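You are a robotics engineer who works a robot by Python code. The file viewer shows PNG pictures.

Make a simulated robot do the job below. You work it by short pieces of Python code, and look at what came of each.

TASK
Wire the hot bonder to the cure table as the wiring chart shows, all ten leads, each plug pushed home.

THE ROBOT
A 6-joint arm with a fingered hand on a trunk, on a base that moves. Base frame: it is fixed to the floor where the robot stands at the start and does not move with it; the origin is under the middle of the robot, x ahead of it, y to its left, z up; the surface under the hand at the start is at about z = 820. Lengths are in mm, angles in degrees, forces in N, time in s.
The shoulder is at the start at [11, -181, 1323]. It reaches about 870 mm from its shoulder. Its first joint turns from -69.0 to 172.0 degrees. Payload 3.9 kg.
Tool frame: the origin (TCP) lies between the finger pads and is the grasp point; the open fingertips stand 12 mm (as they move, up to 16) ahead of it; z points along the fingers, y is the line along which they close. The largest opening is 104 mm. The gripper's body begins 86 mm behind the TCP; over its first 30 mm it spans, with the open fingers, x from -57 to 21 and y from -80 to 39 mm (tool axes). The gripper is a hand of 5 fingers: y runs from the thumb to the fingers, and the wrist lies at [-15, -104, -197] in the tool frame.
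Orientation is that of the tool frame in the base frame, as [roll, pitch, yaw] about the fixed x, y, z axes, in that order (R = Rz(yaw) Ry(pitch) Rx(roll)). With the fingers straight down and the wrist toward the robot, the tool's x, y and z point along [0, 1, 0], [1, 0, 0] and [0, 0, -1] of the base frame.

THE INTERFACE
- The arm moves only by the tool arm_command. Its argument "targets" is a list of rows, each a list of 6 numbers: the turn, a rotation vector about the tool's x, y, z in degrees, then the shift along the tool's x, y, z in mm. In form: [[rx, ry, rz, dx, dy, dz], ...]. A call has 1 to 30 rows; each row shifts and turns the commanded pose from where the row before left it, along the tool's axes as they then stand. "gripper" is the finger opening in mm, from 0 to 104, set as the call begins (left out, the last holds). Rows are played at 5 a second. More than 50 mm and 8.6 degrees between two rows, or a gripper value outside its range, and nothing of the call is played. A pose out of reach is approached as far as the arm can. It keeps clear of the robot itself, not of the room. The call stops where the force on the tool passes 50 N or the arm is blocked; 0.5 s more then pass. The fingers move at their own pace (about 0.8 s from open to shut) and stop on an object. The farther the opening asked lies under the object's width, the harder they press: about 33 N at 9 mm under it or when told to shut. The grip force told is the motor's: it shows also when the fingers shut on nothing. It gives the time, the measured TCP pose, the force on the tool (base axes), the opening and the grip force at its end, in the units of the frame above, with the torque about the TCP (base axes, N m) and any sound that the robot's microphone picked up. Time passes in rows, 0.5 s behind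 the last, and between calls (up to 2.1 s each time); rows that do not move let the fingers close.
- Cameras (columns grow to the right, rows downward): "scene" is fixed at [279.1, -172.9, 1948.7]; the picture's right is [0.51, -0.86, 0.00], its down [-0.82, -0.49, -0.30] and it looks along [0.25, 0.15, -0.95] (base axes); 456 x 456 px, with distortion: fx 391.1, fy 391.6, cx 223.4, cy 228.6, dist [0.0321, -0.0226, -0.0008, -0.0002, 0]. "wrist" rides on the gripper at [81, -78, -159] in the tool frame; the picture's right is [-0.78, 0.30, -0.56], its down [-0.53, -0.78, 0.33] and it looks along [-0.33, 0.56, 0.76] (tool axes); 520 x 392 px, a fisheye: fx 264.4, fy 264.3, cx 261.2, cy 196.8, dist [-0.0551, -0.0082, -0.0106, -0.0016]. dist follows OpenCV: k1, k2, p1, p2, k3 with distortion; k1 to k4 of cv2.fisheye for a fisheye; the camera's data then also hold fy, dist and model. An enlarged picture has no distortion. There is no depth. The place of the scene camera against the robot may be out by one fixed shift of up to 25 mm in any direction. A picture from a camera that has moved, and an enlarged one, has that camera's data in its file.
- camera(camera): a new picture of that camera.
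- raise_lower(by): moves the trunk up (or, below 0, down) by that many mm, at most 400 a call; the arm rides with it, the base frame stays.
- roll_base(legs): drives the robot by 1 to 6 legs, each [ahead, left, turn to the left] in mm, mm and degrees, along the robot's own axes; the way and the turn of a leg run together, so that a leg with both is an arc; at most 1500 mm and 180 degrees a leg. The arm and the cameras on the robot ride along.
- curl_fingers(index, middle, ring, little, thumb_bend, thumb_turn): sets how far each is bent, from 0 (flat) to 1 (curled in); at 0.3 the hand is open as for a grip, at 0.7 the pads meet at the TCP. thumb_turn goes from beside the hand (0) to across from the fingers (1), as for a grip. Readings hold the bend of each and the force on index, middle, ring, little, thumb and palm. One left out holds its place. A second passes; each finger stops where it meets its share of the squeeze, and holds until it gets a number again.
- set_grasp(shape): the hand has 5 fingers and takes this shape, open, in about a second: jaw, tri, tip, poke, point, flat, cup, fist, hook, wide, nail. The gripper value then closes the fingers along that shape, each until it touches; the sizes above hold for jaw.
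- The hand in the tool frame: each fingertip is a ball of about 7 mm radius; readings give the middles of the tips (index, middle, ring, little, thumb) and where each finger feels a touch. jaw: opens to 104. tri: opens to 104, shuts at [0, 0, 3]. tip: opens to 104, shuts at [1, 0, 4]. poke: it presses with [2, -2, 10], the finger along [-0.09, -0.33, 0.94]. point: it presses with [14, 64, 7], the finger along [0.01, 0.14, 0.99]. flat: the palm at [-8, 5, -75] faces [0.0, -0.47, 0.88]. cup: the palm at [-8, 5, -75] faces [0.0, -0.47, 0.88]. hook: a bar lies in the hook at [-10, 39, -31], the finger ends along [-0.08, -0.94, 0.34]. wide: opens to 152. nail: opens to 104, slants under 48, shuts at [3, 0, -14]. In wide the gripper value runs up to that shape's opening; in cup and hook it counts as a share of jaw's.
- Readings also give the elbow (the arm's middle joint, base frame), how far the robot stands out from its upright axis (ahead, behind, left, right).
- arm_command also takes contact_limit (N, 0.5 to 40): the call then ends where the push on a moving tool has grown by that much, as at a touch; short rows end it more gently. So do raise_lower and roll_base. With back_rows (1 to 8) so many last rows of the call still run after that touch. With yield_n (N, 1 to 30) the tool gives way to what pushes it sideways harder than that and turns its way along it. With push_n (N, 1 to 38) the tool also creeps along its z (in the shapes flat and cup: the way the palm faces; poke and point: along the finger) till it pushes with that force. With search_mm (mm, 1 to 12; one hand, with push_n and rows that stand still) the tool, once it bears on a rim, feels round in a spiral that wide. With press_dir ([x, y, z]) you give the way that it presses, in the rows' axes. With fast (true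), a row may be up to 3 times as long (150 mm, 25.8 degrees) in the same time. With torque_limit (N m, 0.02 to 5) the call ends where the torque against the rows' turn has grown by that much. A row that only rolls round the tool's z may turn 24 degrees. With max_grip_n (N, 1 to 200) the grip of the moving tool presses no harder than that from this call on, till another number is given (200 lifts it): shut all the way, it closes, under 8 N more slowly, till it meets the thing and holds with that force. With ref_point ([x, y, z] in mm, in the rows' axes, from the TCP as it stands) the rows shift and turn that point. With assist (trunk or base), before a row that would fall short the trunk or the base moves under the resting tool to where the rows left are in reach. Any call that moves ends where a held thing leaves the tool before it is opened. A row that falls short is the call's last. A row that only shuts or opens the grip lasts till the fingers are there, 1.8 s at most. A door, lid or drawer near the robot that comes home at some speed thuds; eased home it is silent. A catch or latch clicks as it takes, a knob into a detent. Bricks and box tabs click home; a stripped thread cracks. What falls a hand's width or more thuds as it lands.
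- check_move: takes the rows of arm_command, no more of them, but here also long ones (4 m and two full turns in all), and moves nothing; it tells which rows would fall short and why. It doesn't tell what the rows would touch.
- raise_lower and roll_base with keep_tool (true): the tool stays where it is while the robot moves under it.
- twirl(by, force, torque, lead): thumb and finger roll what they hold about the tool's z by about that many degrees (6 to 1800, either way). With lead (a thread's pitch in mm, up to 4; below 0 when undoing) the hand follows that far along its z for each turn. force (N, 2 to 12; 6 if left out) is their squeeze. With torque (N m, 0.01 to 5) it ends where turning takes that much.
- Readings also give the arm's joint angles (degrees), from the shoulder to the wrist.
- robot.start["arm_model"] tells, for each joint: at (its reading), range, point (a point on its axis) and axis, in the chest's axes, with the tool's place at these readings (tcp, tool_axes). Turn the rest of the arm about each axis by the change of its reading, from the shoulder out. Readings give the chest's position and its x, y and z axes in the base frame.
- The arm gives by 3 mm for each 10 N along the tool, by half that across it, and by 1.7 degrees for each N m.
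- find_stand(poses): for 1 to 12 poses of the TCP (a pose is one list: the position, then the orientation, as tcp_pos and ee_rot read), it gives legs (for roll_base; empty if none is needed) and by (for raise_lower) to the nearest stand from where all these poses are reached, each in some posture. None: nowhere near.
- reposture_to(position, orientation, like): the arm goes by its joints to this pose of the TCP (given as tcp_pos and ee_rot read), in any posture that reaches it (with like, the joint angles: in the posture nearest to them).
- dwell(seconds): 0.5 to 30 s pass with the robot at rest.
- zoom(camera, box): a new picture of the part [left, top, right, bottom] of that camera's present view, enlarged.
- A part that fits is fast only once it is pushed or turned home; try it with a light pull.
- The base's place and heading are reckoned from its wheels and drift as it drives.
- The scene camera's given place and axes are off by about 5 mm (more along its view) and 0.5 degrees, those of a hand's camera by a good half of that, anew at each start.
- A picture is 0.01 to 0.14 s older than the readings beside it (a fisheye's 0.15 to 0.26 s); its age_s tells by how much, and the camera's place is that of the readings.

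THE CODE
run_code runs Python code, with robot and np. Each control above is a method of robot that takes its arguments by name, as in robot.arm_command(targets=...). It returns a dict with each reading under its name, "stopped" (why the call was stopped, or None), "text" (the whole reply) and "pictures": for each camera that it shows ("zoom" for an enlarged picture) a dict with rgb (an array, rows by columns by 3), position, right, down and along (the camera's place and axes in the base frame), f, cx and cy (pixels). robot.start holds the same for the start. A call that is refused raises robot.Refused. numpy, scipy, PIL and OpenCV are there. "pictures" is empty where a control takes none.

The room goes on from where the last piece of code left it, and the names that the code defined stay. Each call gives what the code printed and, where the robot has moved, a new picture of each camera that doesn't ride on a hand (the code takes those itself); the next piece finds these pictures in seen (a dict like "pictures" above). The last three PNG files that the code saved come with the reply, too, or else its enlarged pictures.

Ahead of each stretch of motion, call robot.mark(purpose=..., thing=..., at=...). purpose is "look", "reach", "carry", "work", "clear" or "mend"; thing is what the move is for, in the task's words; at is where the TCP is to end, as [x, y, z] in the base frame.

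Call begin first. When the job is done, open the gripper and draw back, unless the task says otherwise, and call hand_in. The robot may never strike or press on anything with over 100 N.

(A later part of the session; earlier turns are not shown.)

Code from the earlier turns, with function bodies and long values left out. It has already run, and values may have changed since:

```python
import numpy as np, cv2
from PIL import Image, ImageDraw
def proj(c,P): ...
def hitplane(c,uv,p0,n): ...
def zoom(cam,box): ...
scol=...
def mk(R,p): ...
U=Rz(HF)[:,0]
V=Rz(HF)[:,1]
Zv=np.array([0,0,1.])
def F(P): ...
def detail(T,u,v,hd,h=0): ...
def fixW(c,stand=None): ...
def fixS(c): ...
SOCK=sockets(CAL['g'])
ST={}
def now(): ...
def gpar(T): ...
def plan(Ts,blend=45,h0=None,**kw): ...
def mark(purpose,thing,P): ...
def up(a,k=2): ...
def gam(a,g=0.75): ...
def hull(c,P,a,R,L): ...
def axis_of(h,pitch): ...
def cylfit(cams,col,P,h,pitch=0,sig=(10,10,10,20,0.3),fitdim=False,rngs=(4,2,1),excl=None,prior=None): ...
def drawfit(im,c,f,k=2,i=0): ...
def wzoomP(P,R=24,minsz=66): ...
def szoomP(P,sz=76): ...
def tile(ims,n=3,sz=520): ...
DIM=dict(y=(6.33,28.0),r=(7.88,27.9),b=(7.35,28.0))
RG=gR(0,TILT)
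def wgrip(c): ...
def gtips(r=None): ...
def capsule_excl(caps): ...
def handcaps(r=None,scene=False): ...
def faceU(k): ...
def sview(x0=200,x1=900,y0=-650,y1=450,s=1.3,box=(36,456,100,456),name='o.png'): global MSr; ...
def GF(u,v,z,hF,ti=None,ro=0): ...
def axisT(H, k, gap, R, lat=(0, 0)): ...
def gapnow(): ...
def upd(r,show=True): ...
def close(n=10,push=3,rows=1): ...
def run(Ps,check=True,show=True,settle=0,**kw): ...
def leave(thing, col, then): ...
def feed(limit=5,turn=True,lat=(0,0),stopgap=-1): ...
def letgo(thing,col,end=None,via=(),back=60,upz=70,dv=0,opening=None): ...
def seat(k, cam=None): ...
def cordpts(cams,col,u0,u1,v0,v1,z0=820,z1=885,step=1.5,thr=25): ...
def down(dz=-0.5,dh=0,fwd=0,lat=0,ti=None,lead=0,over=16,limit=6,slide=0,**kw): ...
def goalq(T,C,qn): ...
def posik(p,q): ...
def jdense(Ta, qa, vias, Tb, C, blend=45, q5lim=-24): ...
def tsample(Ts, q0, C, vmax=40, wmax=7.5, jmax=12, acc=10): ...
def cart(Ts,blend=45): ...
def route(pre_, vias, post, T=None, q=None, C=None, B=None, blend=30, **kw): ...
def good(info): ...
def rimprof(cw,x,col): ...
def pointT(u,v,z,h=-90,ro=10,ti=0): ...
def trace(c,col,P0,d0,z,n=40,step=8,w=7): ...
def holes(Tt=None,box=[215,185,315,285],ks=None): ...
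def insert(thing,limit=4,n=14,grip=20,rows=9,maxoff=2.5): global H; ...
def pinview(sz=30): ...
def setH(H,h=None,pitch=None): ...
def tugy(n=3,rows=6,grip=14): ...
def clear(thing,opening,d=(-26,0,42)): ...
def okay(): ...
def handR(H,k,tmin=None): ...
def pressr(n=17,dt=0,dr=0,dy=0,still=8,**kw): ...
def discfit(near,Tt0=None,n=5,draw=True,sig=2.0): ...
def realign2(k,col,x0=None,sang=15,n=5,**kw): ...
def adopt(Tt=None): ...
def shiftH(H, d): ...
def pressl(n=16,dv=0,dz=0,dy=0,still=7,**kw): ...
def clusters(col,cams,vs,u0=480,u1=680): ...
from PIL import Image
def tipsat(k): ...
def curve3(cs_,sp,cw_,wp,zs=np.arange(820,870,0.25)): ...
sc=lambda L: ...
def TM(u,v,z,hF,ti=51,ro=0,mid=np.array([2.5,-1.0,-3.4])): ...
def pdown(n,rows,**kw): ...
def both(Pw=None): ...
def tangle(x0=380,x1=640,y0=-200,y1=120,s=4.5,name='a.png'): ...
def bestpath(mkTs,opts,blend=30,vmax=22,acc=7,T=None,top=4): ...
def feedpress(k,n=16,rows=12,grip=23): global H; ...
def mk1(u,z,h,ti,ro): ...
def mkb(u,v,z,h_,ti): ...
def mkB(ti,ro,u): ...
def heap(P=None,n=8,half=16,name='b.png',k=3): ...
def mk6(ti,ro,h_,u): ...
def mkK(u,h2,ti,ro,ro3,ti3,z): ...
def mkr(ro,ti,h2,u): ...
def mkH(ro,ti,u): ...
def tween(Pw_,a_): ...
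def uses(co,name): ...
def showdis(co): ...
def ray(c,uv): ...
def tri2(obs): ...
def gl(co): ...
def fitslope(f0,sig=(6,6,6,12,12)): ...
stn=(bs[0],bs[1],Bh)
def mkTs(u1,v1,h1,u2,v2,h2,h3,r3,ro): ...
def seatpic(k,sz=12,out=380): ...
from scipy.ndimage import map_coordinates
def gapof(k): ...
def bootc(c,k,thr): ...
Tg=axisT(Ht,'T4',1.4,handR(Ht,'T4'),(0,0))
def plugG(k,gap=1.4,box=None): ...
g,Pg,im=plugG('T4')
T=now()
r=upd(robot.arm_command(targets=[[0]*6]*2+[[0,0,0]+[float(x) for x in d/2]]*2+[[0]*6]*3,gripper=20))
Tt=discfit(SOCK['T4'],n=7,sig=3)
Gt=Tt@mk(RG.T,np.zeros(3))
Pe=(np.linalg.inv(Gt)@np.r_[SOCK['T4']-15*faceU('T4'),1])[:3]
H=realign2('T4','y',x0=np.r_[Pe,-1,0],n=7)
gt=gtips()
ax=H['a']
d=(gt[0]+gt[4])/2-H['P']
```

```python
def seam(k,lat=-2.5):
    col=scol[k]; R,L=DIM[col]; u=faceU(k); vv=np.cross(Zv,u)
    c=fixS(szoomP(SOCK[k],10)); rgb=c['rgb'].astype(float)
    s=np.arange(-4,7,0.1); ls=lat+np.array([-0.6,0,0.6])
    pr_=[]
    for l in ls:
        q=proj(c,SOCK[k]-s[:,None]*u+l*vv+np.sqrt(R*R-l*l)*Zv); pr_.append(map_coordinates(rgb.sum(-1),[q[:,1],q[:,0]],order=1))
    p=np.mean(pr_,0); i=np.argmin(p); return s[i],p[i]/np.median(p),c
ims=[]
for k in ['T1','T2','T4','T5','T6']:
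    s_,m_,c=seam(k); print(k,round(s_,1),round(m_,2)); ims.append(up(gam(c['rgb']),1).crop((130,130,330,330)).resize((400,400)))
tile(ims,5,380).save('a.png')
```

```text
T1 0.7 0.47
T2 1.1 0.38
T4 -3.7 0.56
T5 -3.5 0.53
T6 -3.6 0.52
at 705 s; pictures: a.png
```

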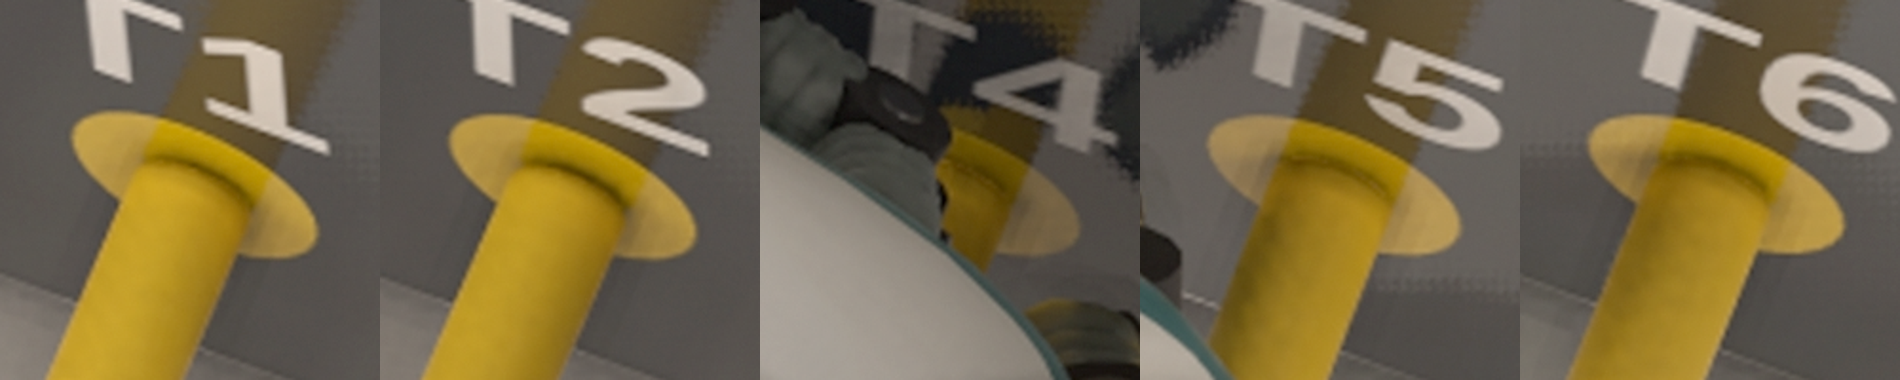

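```python
adopt(ST['al'][2])
T=now(); Tr=GF(645,-85,925,2,45,-14)
Ps,info=plan([mk(T[:3,:3],T[:3,3]-9*U+22*Zv),Tr],blend=15,vmax=26,acc=9); assert good(info),info
mark('clear','plug in socket T4',Tr[:3,3])
r=run(Ps,settle=2)
for k in ['V1','V2','H1','H2','T1','T2','T3','T4','T5','T6']+list('ABCDEFGHJK'):
    print(k,scol[k],np.round(gapof(k),1)[:3],end=' | ')
ims=[]
for k in ['V1','V2','H1','H2','T2','T4','A','E','J','B']:
    c=fixS(szoomP(SOCK[k],10)); ims.append(up(gam(c['rgb']),1).crop((130,130,330,330)).resize((400,400)))
tile(ims,5,380).save('a.png')
c=wzoomP(SOCK['H2']-14*U,R=55,minsz=60); up(gam(c['rgb']),2).save('b.png')
```

```text
sim n=6 err 0.0 dq 10 col 161 tb 130 bx 42 |q5| 38 jm [56, 68, 46, 87, 72, 64] end [-10, 58, 98, 60, -38, -77]
t=706.6 stop=None tcpF=[646.3, -84.7, 923.8] g=[2, 45, -14] f=[0.5, 0.0, -0.2] w=21.2 gf=0.0 ff=[0.0, 0.1] [('mean force', [-0.2, -0.0, -0.1])]
V1 b [27.1 39.  33. ] | V2 b [26.8 38.6 32.5] | H1 r [28.1 39.3 33.5] | H2 r [28.5 39.8 34. ] | T1 y [27.7 38.7 33. ] | T2 y [28.2 39.2 33.5] | T3 y [25.6 45.6 35.6] | T4 y [26.9 37.9 32.3] | T5 y [27.1 37.9 32.4] | T6 y [27.3 38.3 32.7] | A r [28.  39.5 33.6] | B b [26.7 38.3 32.4] | C b [26.7 38.3 32.4] | D y [27.7 38.7 33.1] | E r [27.7 39.1 33.8] | F y [27.6 38.6 33. ] | G y [27.7 38.7 33. ] | H y [27.9 38.8 33.2] | J y [28.1 39.1 33.4] | K y [27.6 38.5 32.9] |
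at 707 s; pictures: scene, a.png, b.png
```

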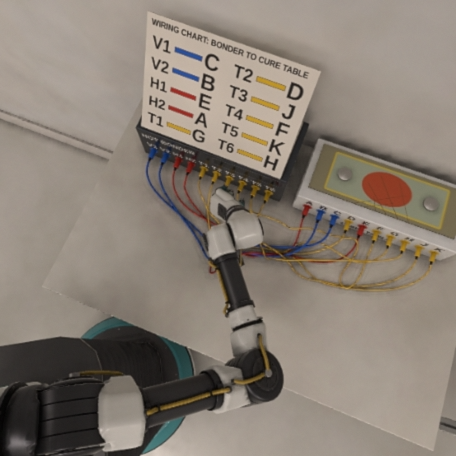

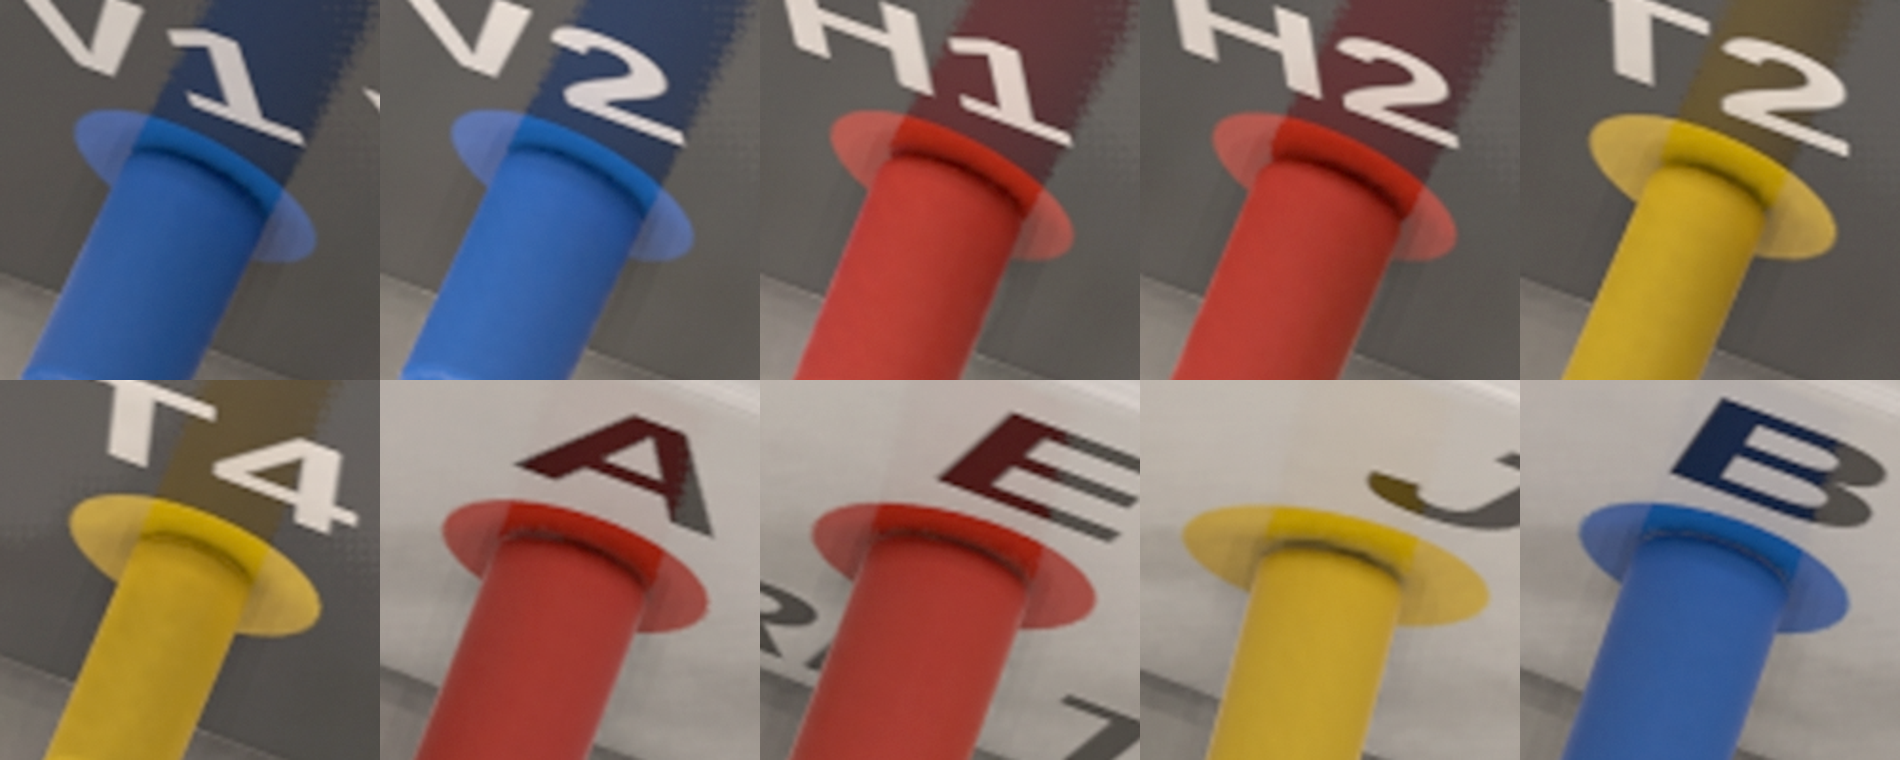

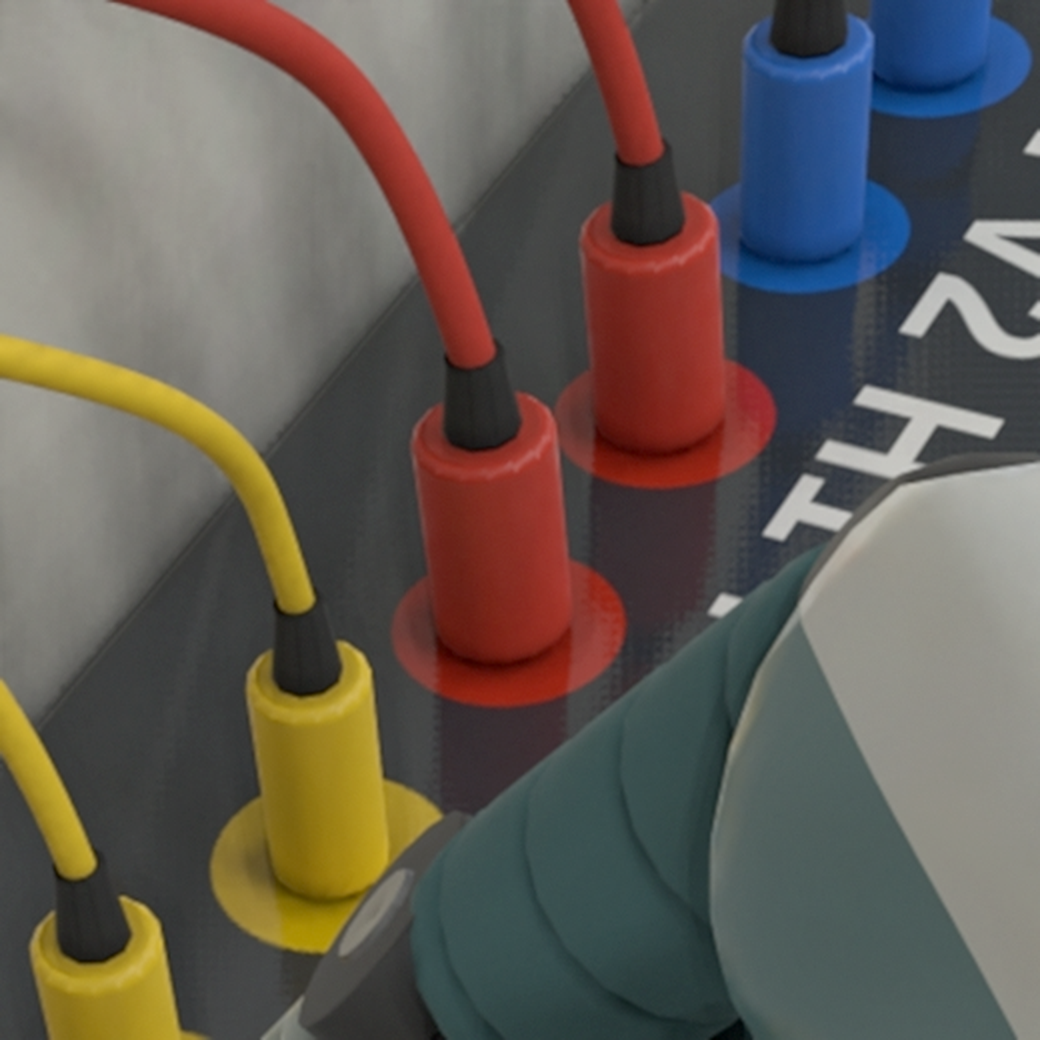

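```python
def seam2(k):
    col=scol[k]; R,L=DIM[col]; u=faceU(k); vv=np.cross(Zv,u)
    c=fixS(szoomP(SOCK[k],10)); rgb=c['rgb'].astype(float)
    s=np.arange(-1.2,4,0.05); pr_=[]
    for l in np.arange(-3,3.1,0.5):
        q=proj(c,SOCK[k]-s[:,None]*u+l*vv+np.sqrt(R*R-l*l)*Zv); pr_.append(map_coordinates(rgb.max(-1),[q[:,1],q[:,0]],order=1))
    p=np.mean(pr_,0); i=np.argmin(p); return s[i],p[i]/np.max(p)
print(DIM)
for k in ['V1','V2','H1','H2','T1','T2','T3','T4','T5','T6']+list('ABCDEFGHJK'):
    print(k,scol[k],np.round(seam2(k),2))
sview()
```

```text
{'y': (6.33, 28.0), 'r': (7.88, 27.9), 'b': (7.95, 27.9)}
V1 b [0.9 0.5]
V2 b [0.7 0.5]
H1 r [1.2 0.4]
H2 r [1.6 0.4]
T1 y [0.8 0.5]
T2 y [1.1 0.4]
T3 y [0.8 0.5]
T4 y [0.4 0.6]
T5 y [0.7 0.6]
T6 y [0.7 0.5]
A r [1.2 0.4]
B b [0.8 0.5]
C b [0.7 0.5]
D y [0.8 0.4]
E r [1.1 0.4]
F y [0.7 0.4]
G y [0.8 0.4]
H y [0.9 0.4]
J y [1.1 0.4]
K y [0.7 0.4]
at 707 s; pictures: o.png
```

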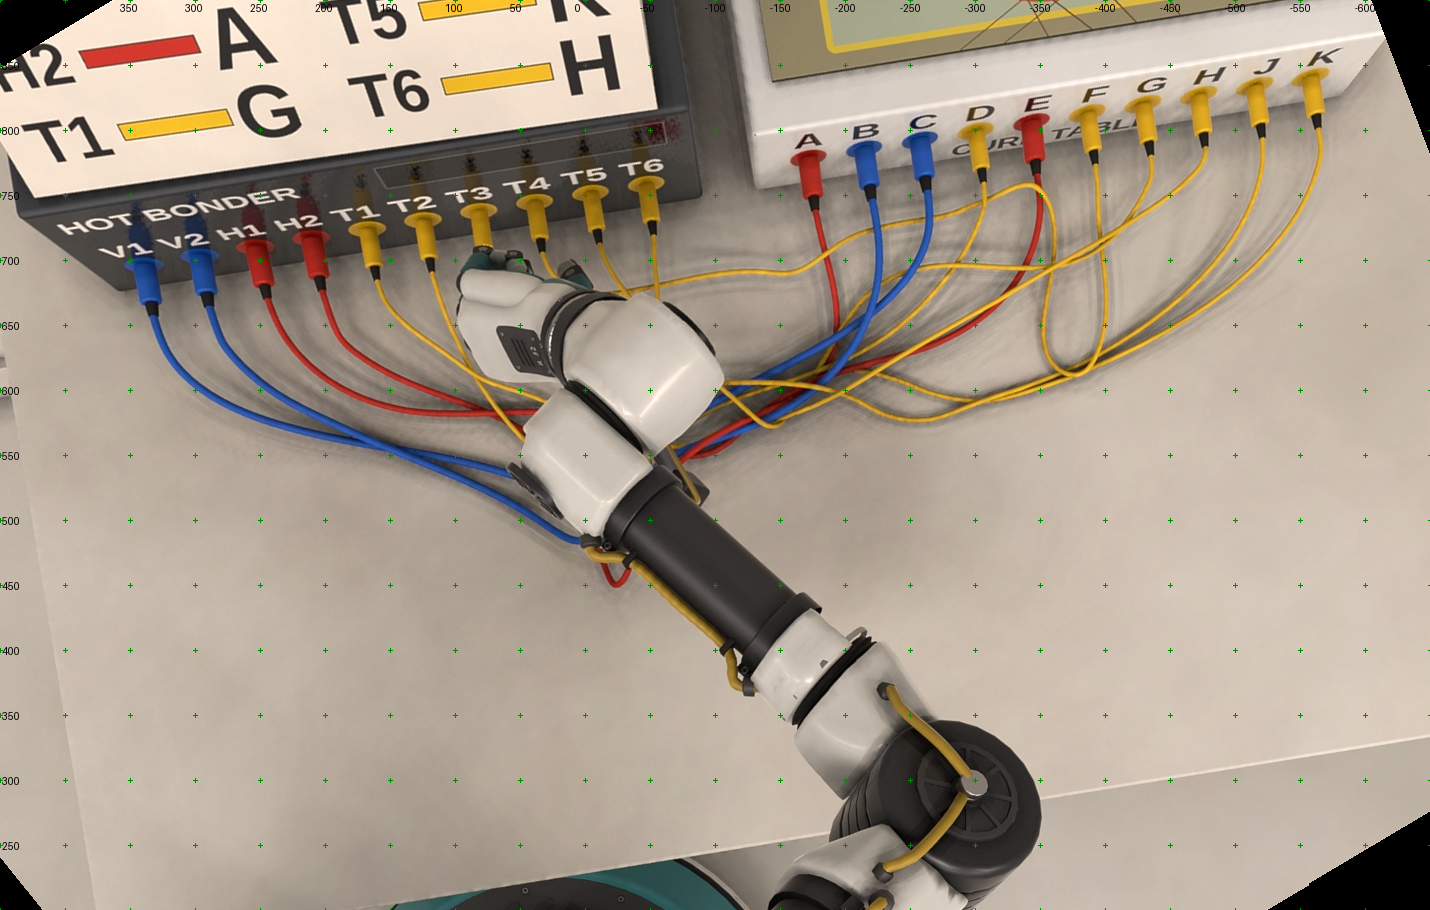

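```python
def ringpic(k,cam='scene',gaps=(0,1,2)):
    col=scol[k]; R,L=DIM[col]; u=faceU(k); vv=np.cross(Zv,u)
    c=fixS(szoomP(SOCK[k],10)) if cam=='scene' else fixW(wzoomP(SOCK[k],R=20,minsz=50))
    q0=proj(c,SOCK[k][None])[0]; S=6; hw=75 if cam=='scene' else 110
    rgb=(255*(c['rgb']/255.)**0.6).astype(np.uint8)
    x0,y0=int(q0[0]-hw),int(q0[1]-hw)
    im=Image.fromarray(rgb).crop((x0,y0,x0+2*hw,y0+2*hw)).resize((2*hw*S,2*hw*S),Image.BICUBIC); d=ImageDraw.Draw(im)
    th=np.linspace(0,2*np.pi,60)
    for g_,colr in zip(gaps,[(0,255,0),(0,255,255),(255,0,255)]):
        q=(proj(c,SOCK[k]-g_*u+R*(np.cos(th)[:,None]*vv+np.sin(th)[:,None]*Zv))-[x0,y0]+0.5)*S-0.5
        for p in q: d.ellipse([p[0]-1.5,p[1]-1.5,p[0]+1.5,p[1]+1.5],fill=colr)
    d.text((5,5),k,fill=(255,255,255)); return im
tile([ringpic(k) for k in ['V2','H1','H2','T2','T4','A']],3,620).save('a.png')
```

```text
at 707 s; pictures: a.png
```

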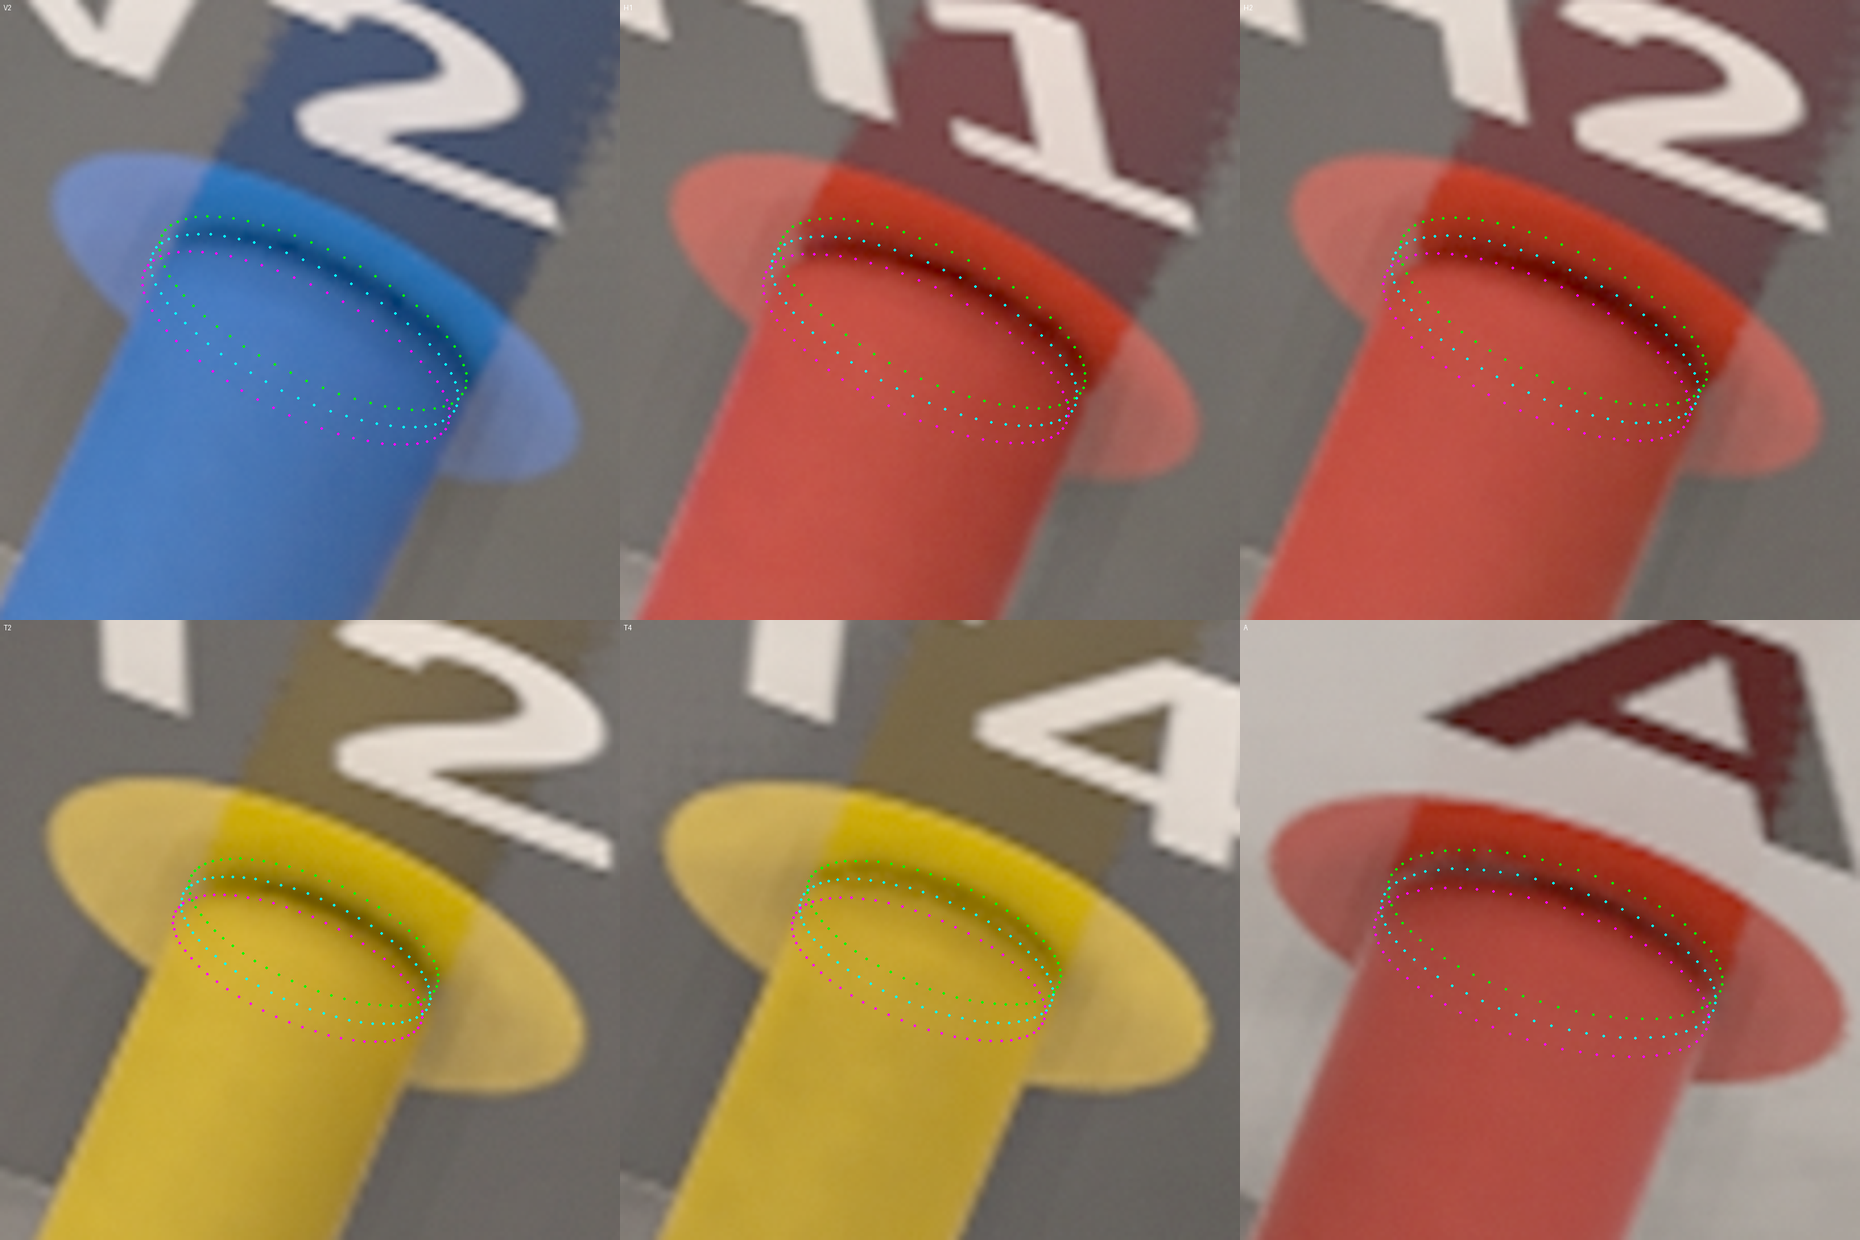

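```python
ST['roll']=-4
Ht=dict(H); Ht.update(P=np.array([6.0,-1.0,-3.6]),h=0.0,pitch=0.0,a=np.array([1.,0,0]),front=np.array([20.0,-1.0,-3.6]),grip=18,x=np.array([6,-1,-3.6,0,0.]),col='r',R=7.88,L=27.9)
Tg=axisT(Ht,'H2',1.6,handR(Ht,'H2'),(0,0)); print(F(Tg[:3,3]),gpar(Tg),detail(Tg,*stn))
Th=mk(Tg[:3,:3],Tg[:3,3]+23*Zv-3*U)
Ps,info=plan([mk(Tg[:3,:3],Tg[:3,3]+42*Zv-22*U-14*V),Th],blend=20,vmax=26,acc=7); assert good(info),info
mark('reach','plug in socket H2',Tg[:3,3])
r=run(Ps,settle=3,gripper=24)
Tt=discfit(SOCK['H2'],n=7,sig=4); adopt(Tt)
def inG(k,gap):
    Tt=discfit(SOCK[k],n=7,sig=3); Gt=Tt@mk(RG.T,np.zeros(3)); iG=np.linalg.inv(Gt); u=faceU(k)
    Pe=(iG@np.r_[SOCK[k]-(14+gap)*u,1])[:3]; ag=iG[:3,:3]@u
    return Pe,np.degrees(np.arctan2(ag[1],ag[0])),np.degrees(np.arcsin(ag[2]))
Pe,he,pe=inG('H2',1.6); print(Pe.round(1),round(he,1),round(pe,1),gtips()[[0,4]].round(1))
c=wzoomP(SOCK['H2']-20*U,R=30,minsz=70); w=wgrip(c); im=up(gam(c['rgb']),2); d=ImageDraw.Draw(im)
v_=(hull(w,Pe,axis_of(he,pe),7.88,27.9)[0]+0.5)*2-0.5; d.line([tuple(x) for x in np.vstack([v_,v_[:1]])],fill=(0,255,0)); im.save('a.png')
```

```text
[703.   88.2 868.8] [10.2 47.  -4. ] m 20 q [19, 24, 74, 47, -45, -94] col 90 tb 126 bx 46
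sim n=11 err 0.0 dq 5 col 94 tb 144 bx 49 |q5| 39 jm [56, 47, 45, 105, 65, 82] end [19, 24, 80, 44, -48, -90]
t=709.5 stop=None tcpF=[698.5, 87.6, 892.3] g=[1, 47, -4] f=[0.1, -0.2, -0.1] w=24.4 gf=0.1 ff=[0.0, 0.0] [('mean force', [0.2, -0.2, 0.0])]
discfit [('H2', 52), ('H1', 33), ('T1', 57), ('V2', 54), ('T2', 57), ('V1', 49), ('T3', 57)] inl 347 359 x [0.17, 0.07, -1.37, 0.51, 0.13, -0.27] tcp shift [-1.74, 0.92, 0.67]
discfit [('H2', 52), ('H1', 33), ('T1', 57), ('V2', 54), ('T2', 57), ('V1', 49), ('T3', 57)] inl 347 359 x [0.28, 1.23, -0.23, 0.5, 0.14, -0.25] tcp shift [-0.11, 0.71, 0.71]
[ 12.    0.9 -26.9] -1.4 -0.2 [[  3.   18.7  -2.9]
 [  2.4 -20.3  -1.1]]
at 710 s; pictures: scene, a.png
```

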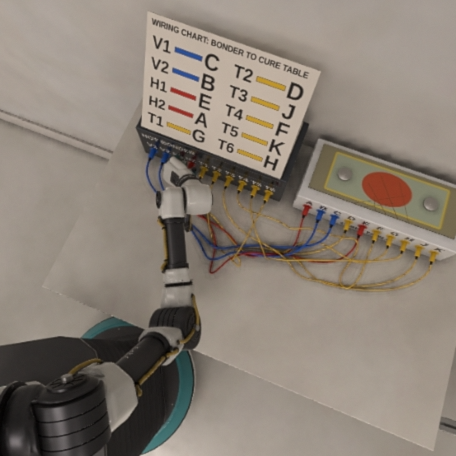

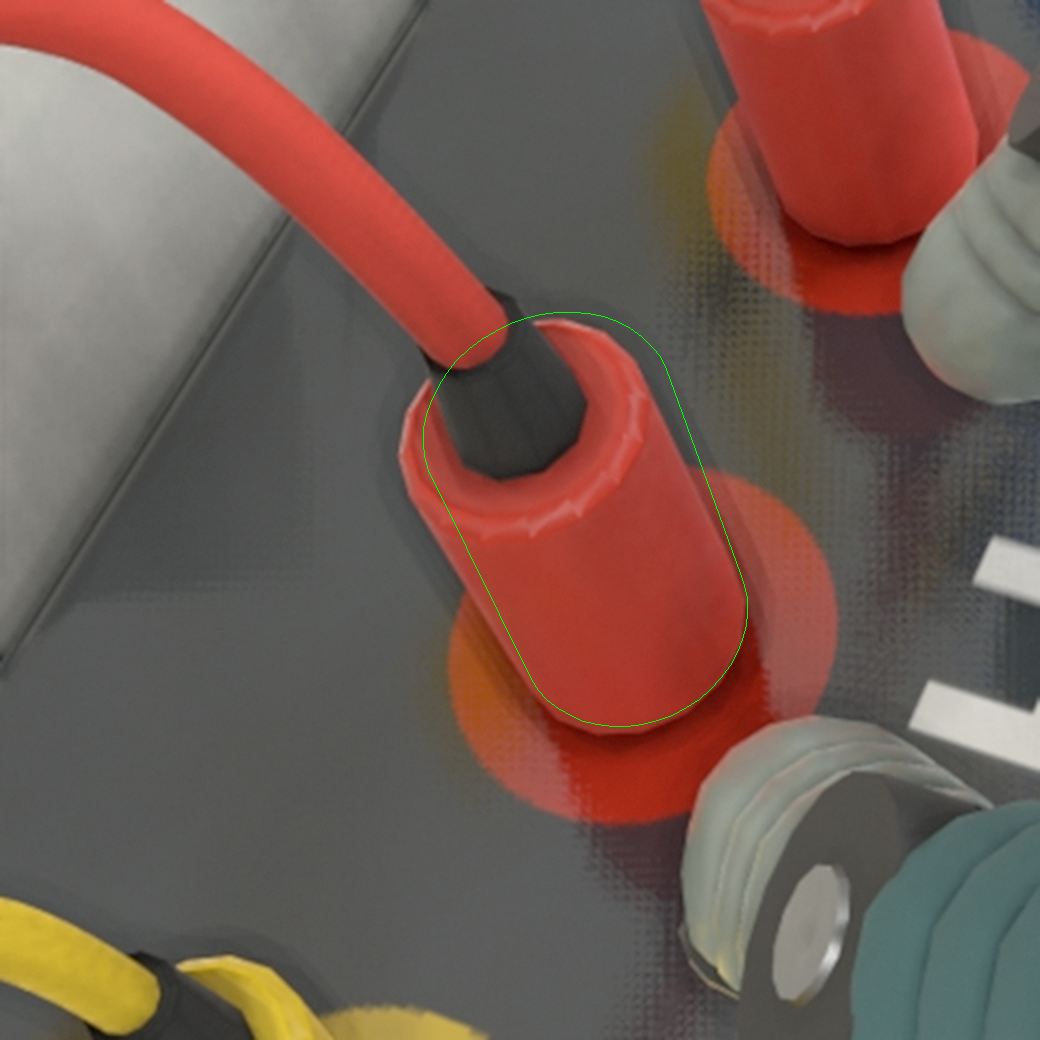

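```python
def freefit(k,col,gap=0.8):
    Tt=discfit(SOCK[k],n=7,sig=3); Gt=Tt@mk(RG.T,np.zeros(3)); iG=np.linalg.inv(Gt); u=faceU(k); R,L=DIM[col]
    Sg=(iG@np.r_[SOCK[k],1])[:3]; ag=iG[:3,:3]@u; vg=iG[:3,:3]@np.cross(Zv,u); zg=iG[:3,:3]@Zv
    c=wzoomP(SOCK[k]-18*U,R=26,minsz=60); w=wgrip(c)
    e1=capsule_excl(handcaps()); ex_=lambda c_,uv:e1(c_,uv)|(np.linalg.norm(hitplane(c_,uv,Sg,ag)-Sg,axis=-1)<14.0)
    # the pin stays in the hole: the axis passes the socket's axis about 6 mm inside the panel
    def pr_(x):
        a_=axis_of(x[3],x[4]); p=x[:3]+a_*(L/2+6); return [((p-Sg)@vg)/0.25,((p-Sg)@zg)/0.25]
    g=cylfit([w],col,Sg-(L/2+gap)*ag,np.degrees(np.arctan2(ag[1],ag[0])),np.degrees(np.arcsin(ag[2])),sig=(4,4,4,6,6),rngs=(3,1.5,1),excl=ex_,prior=pr_)
    a_=axis_of(g['h'],g['pitch']); fr=g['P']+a_*L/2-Sg
    print(k,'shoulder',np.round([fr@ag,fr@vg,fr@zg],2),'yaw %.1f pitch %.1f'%(np.degrees(np.arcsin(a_@vg)),np.degrees(np.arcsin(a_@zg))),g['n'],g['ne'],g['sd'][:5].round(2))
    im=up(gam(c['rgb']),2); drawfit(im,w,g,2); return g,im
res=[freefit(k,scol[k]) for k in ('H2','T1','T2')]
tile([x[1] for x in res],3,620).save('a.png')
```

```text
discfit [('H2', 52), ('H1', 33), ('T1', 57), ('V2', 54), ('T2', 57), ('V1', 49), ('T3', 57)] inl 347 359 x [0.29, 1.24, -0.22, 0.51, 0.14, -0.25] tcp shift [-0.1, 0.71, 0.71]
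H2 shoulder [-2.5 -0.3 -0.2] yaw 2.6 pitch 1.0 49 50 [1.4 0.5 0.5 1.4 1.4]
discfit [('T1', 57), ('H2', 51), ('T2', 57), ('H1', 33), ('T3', 57), ('V2', 54), ('V1', 49)] inl 347 358 x [0.31, 1.24, -0.22, 0.51, 0.13, -0.25] tcp shift [-0.1, 0.71, 0.71]
T1 shoulder [-2.3 -0.2  0.1] yaw 2.0 pitch -1.4 37 39 [1.8 0.3 0.6 1.  1.8]
discfit [('T2', 57), ('T1', 57), ('T3', 57), ('H2', 52), ('H1', 33), ('V2', 54), ('V1', 49)] inl 346 359 x [0.28, 1.24, -0.23, 0.51, 0.14, -0.25] tcp shift [-0.11, 0.71, 0.71]
T2 shoulder [-3.4  0.   0.2] yaw 0.0 pitch -1.6 38 40 [1.9 0.1 0.7 0.5 1.9]
at 710 s; pictures: a.png
```

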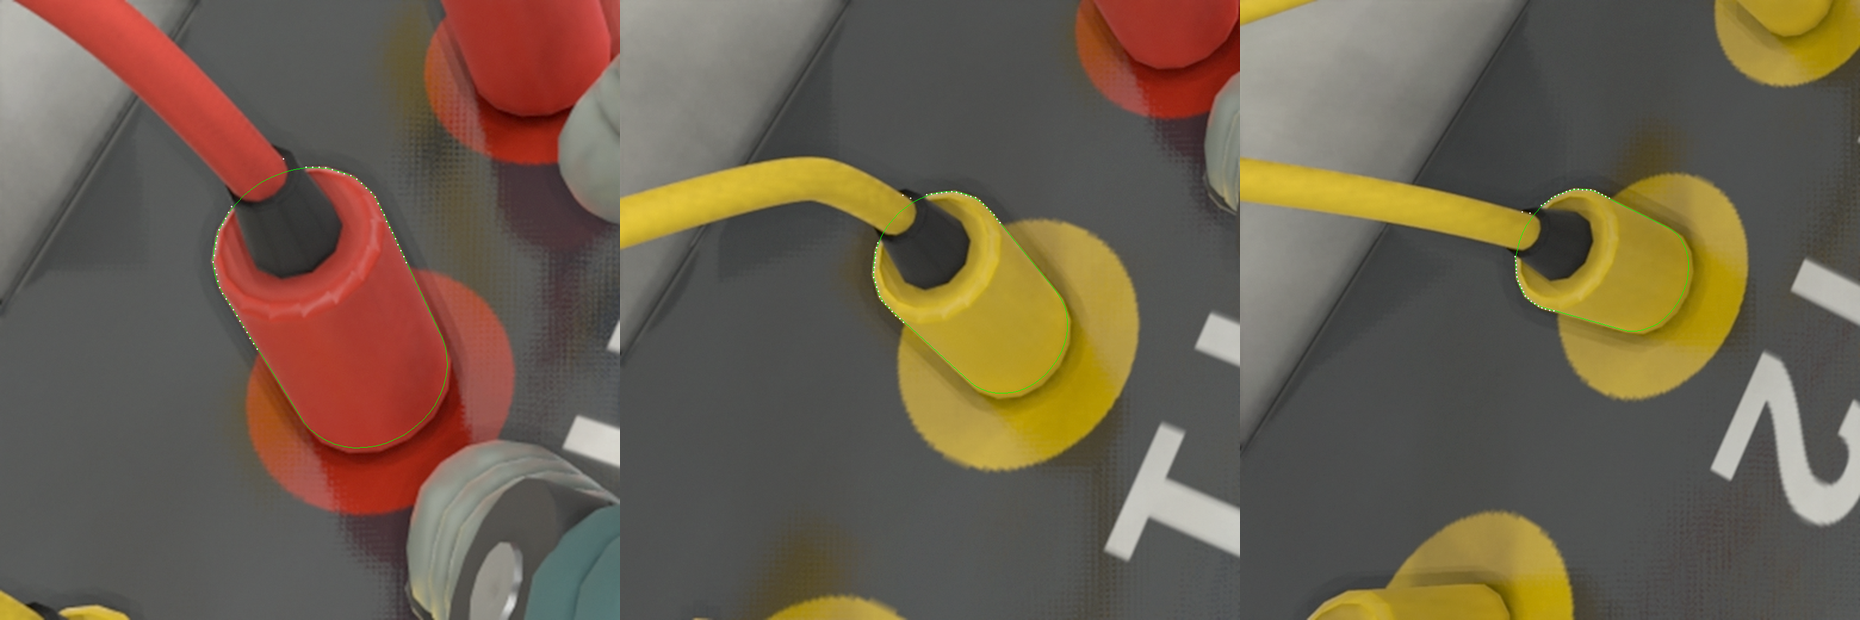

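```python
T=now()
for cand in [(590,110,1010,0,45,-4),(570,100,1020,-10,45,-4),(600,120,1030,0,40,-4)]:
    print(cand,detail(GF(*cand),*stn))
Tr=GF(585,105,1015,-4,45,-4)
Ps,info=plan([mk(T[:3,:3],T[:3,3]-25*U+35*Zv),Tr],blend=25,vmax=34,acc=9); assert good(info),info
mark('clear','wired hot bonder and cure table',Tr[:3,3])
r=run(Ps,settle=2,gripper=60)
sview()
tangle(x0=420,x1=760,y0=-330,y1=80,s=3.6)
```

```text
(590, 110, 1010, 0, 45, -4) m 26 q [6, 27, 118, 32, -68, -62] col 98 tb 135 bx 194
(570, 100, 1020, -10, 45, -4) m 21 q [4, 21, 123, 18, -73, -54] col 72 tb 122 bx 218
(600, 120, 1030, 0, 40, -4) m 28 q [13, 26, 116, 35, -77, -60] col 99 tb 143 bx 194
sim n=9 err 0.0 dq 7 col 91 tb 129 bx 54 |q5| 48 jm [72, 47, 24, 121, 45, 84] end [6, 25, 120, 26, -70, -59]
t=711.8 stop=None tcpF=[585.0, 105.7, 1016.8] g=[-4, 45, -4] f=[0.5, -0.6, -1.0] w=58.8 gf=0.0 ff=[0.1, 0.0] [('mean force', [-0.2, -0.7, 0.4])]
at 712 s; pictures: scene, o.png, a.png
```

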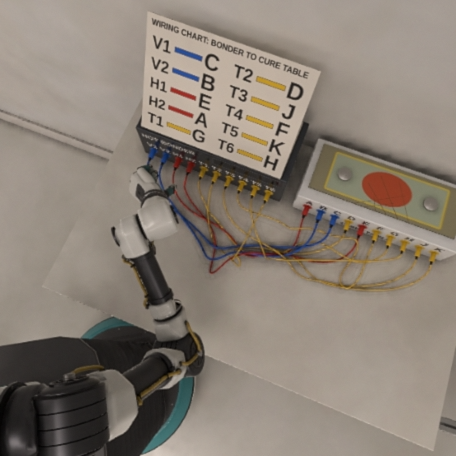

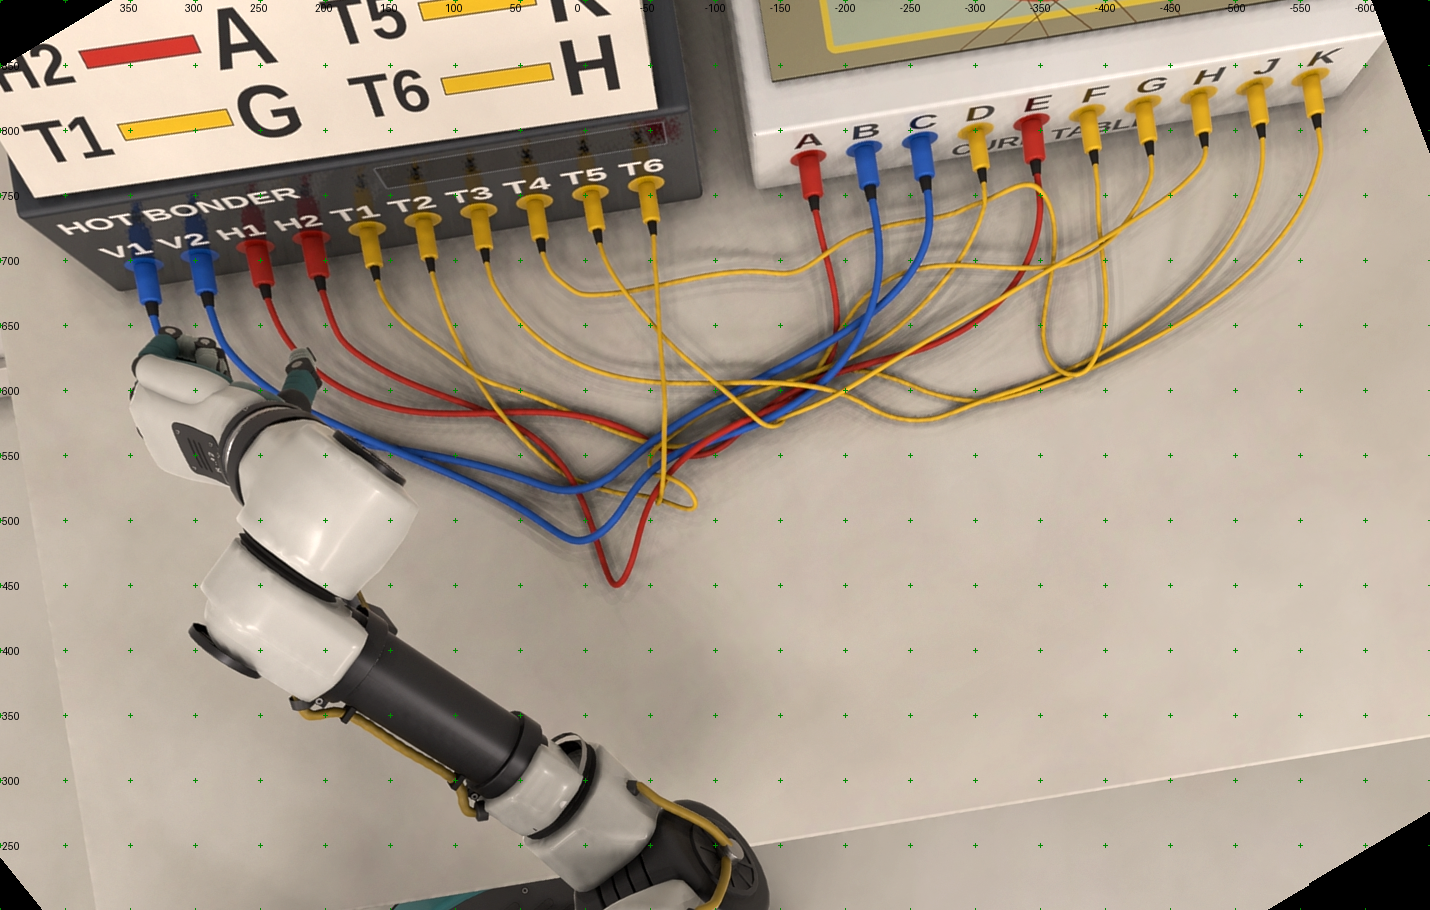

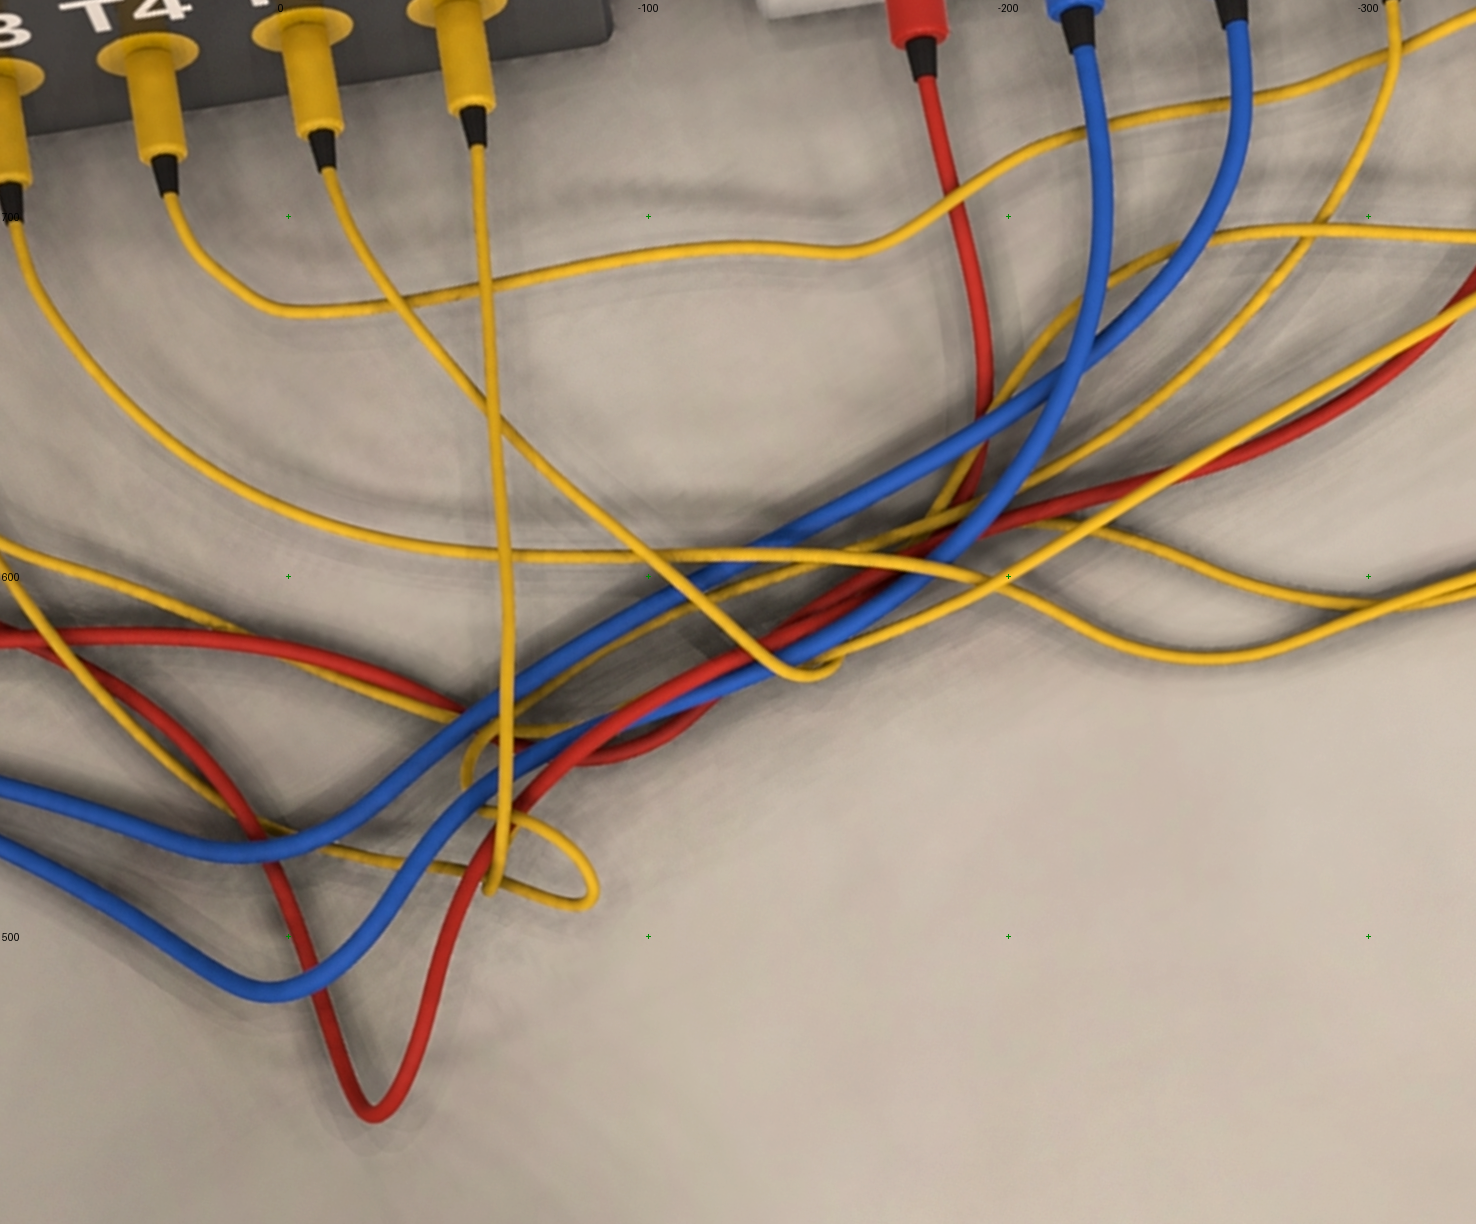

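```python
ks=['V1','V2','H1','H2','T1','T2','T3','T4','T5','T6']+list('ABCDEFGHJK')
print({k:round(float(seam2(k)[0]),1) for k in ks})
tile([seatpic(k,out=300) for k in ks],5,300).save('a.png')
up(gam(zoom('scene',[130,5,330,205])['rgb']),2).save('b.png')
```

```text
{'V1': 0.9, 'V2': 0.7, 'H1': 1.2, 'H2': 1.6, 'T1': 0.8, 'T2': 1.2, 'T3': 0.8, 'T4': 0.5, 'T5': 0.6, 'T6': 0.7, 'A': 1.2, 'B': 0.7, 'C': 0.7, 'D': 0.8, 'E': 1.1, 'F': 0.7, 'G': 0.8, 'H': 1.0, 'J': 1.1, 'K': 0.7}
at 712 s; pictures: a.png, b.png
```

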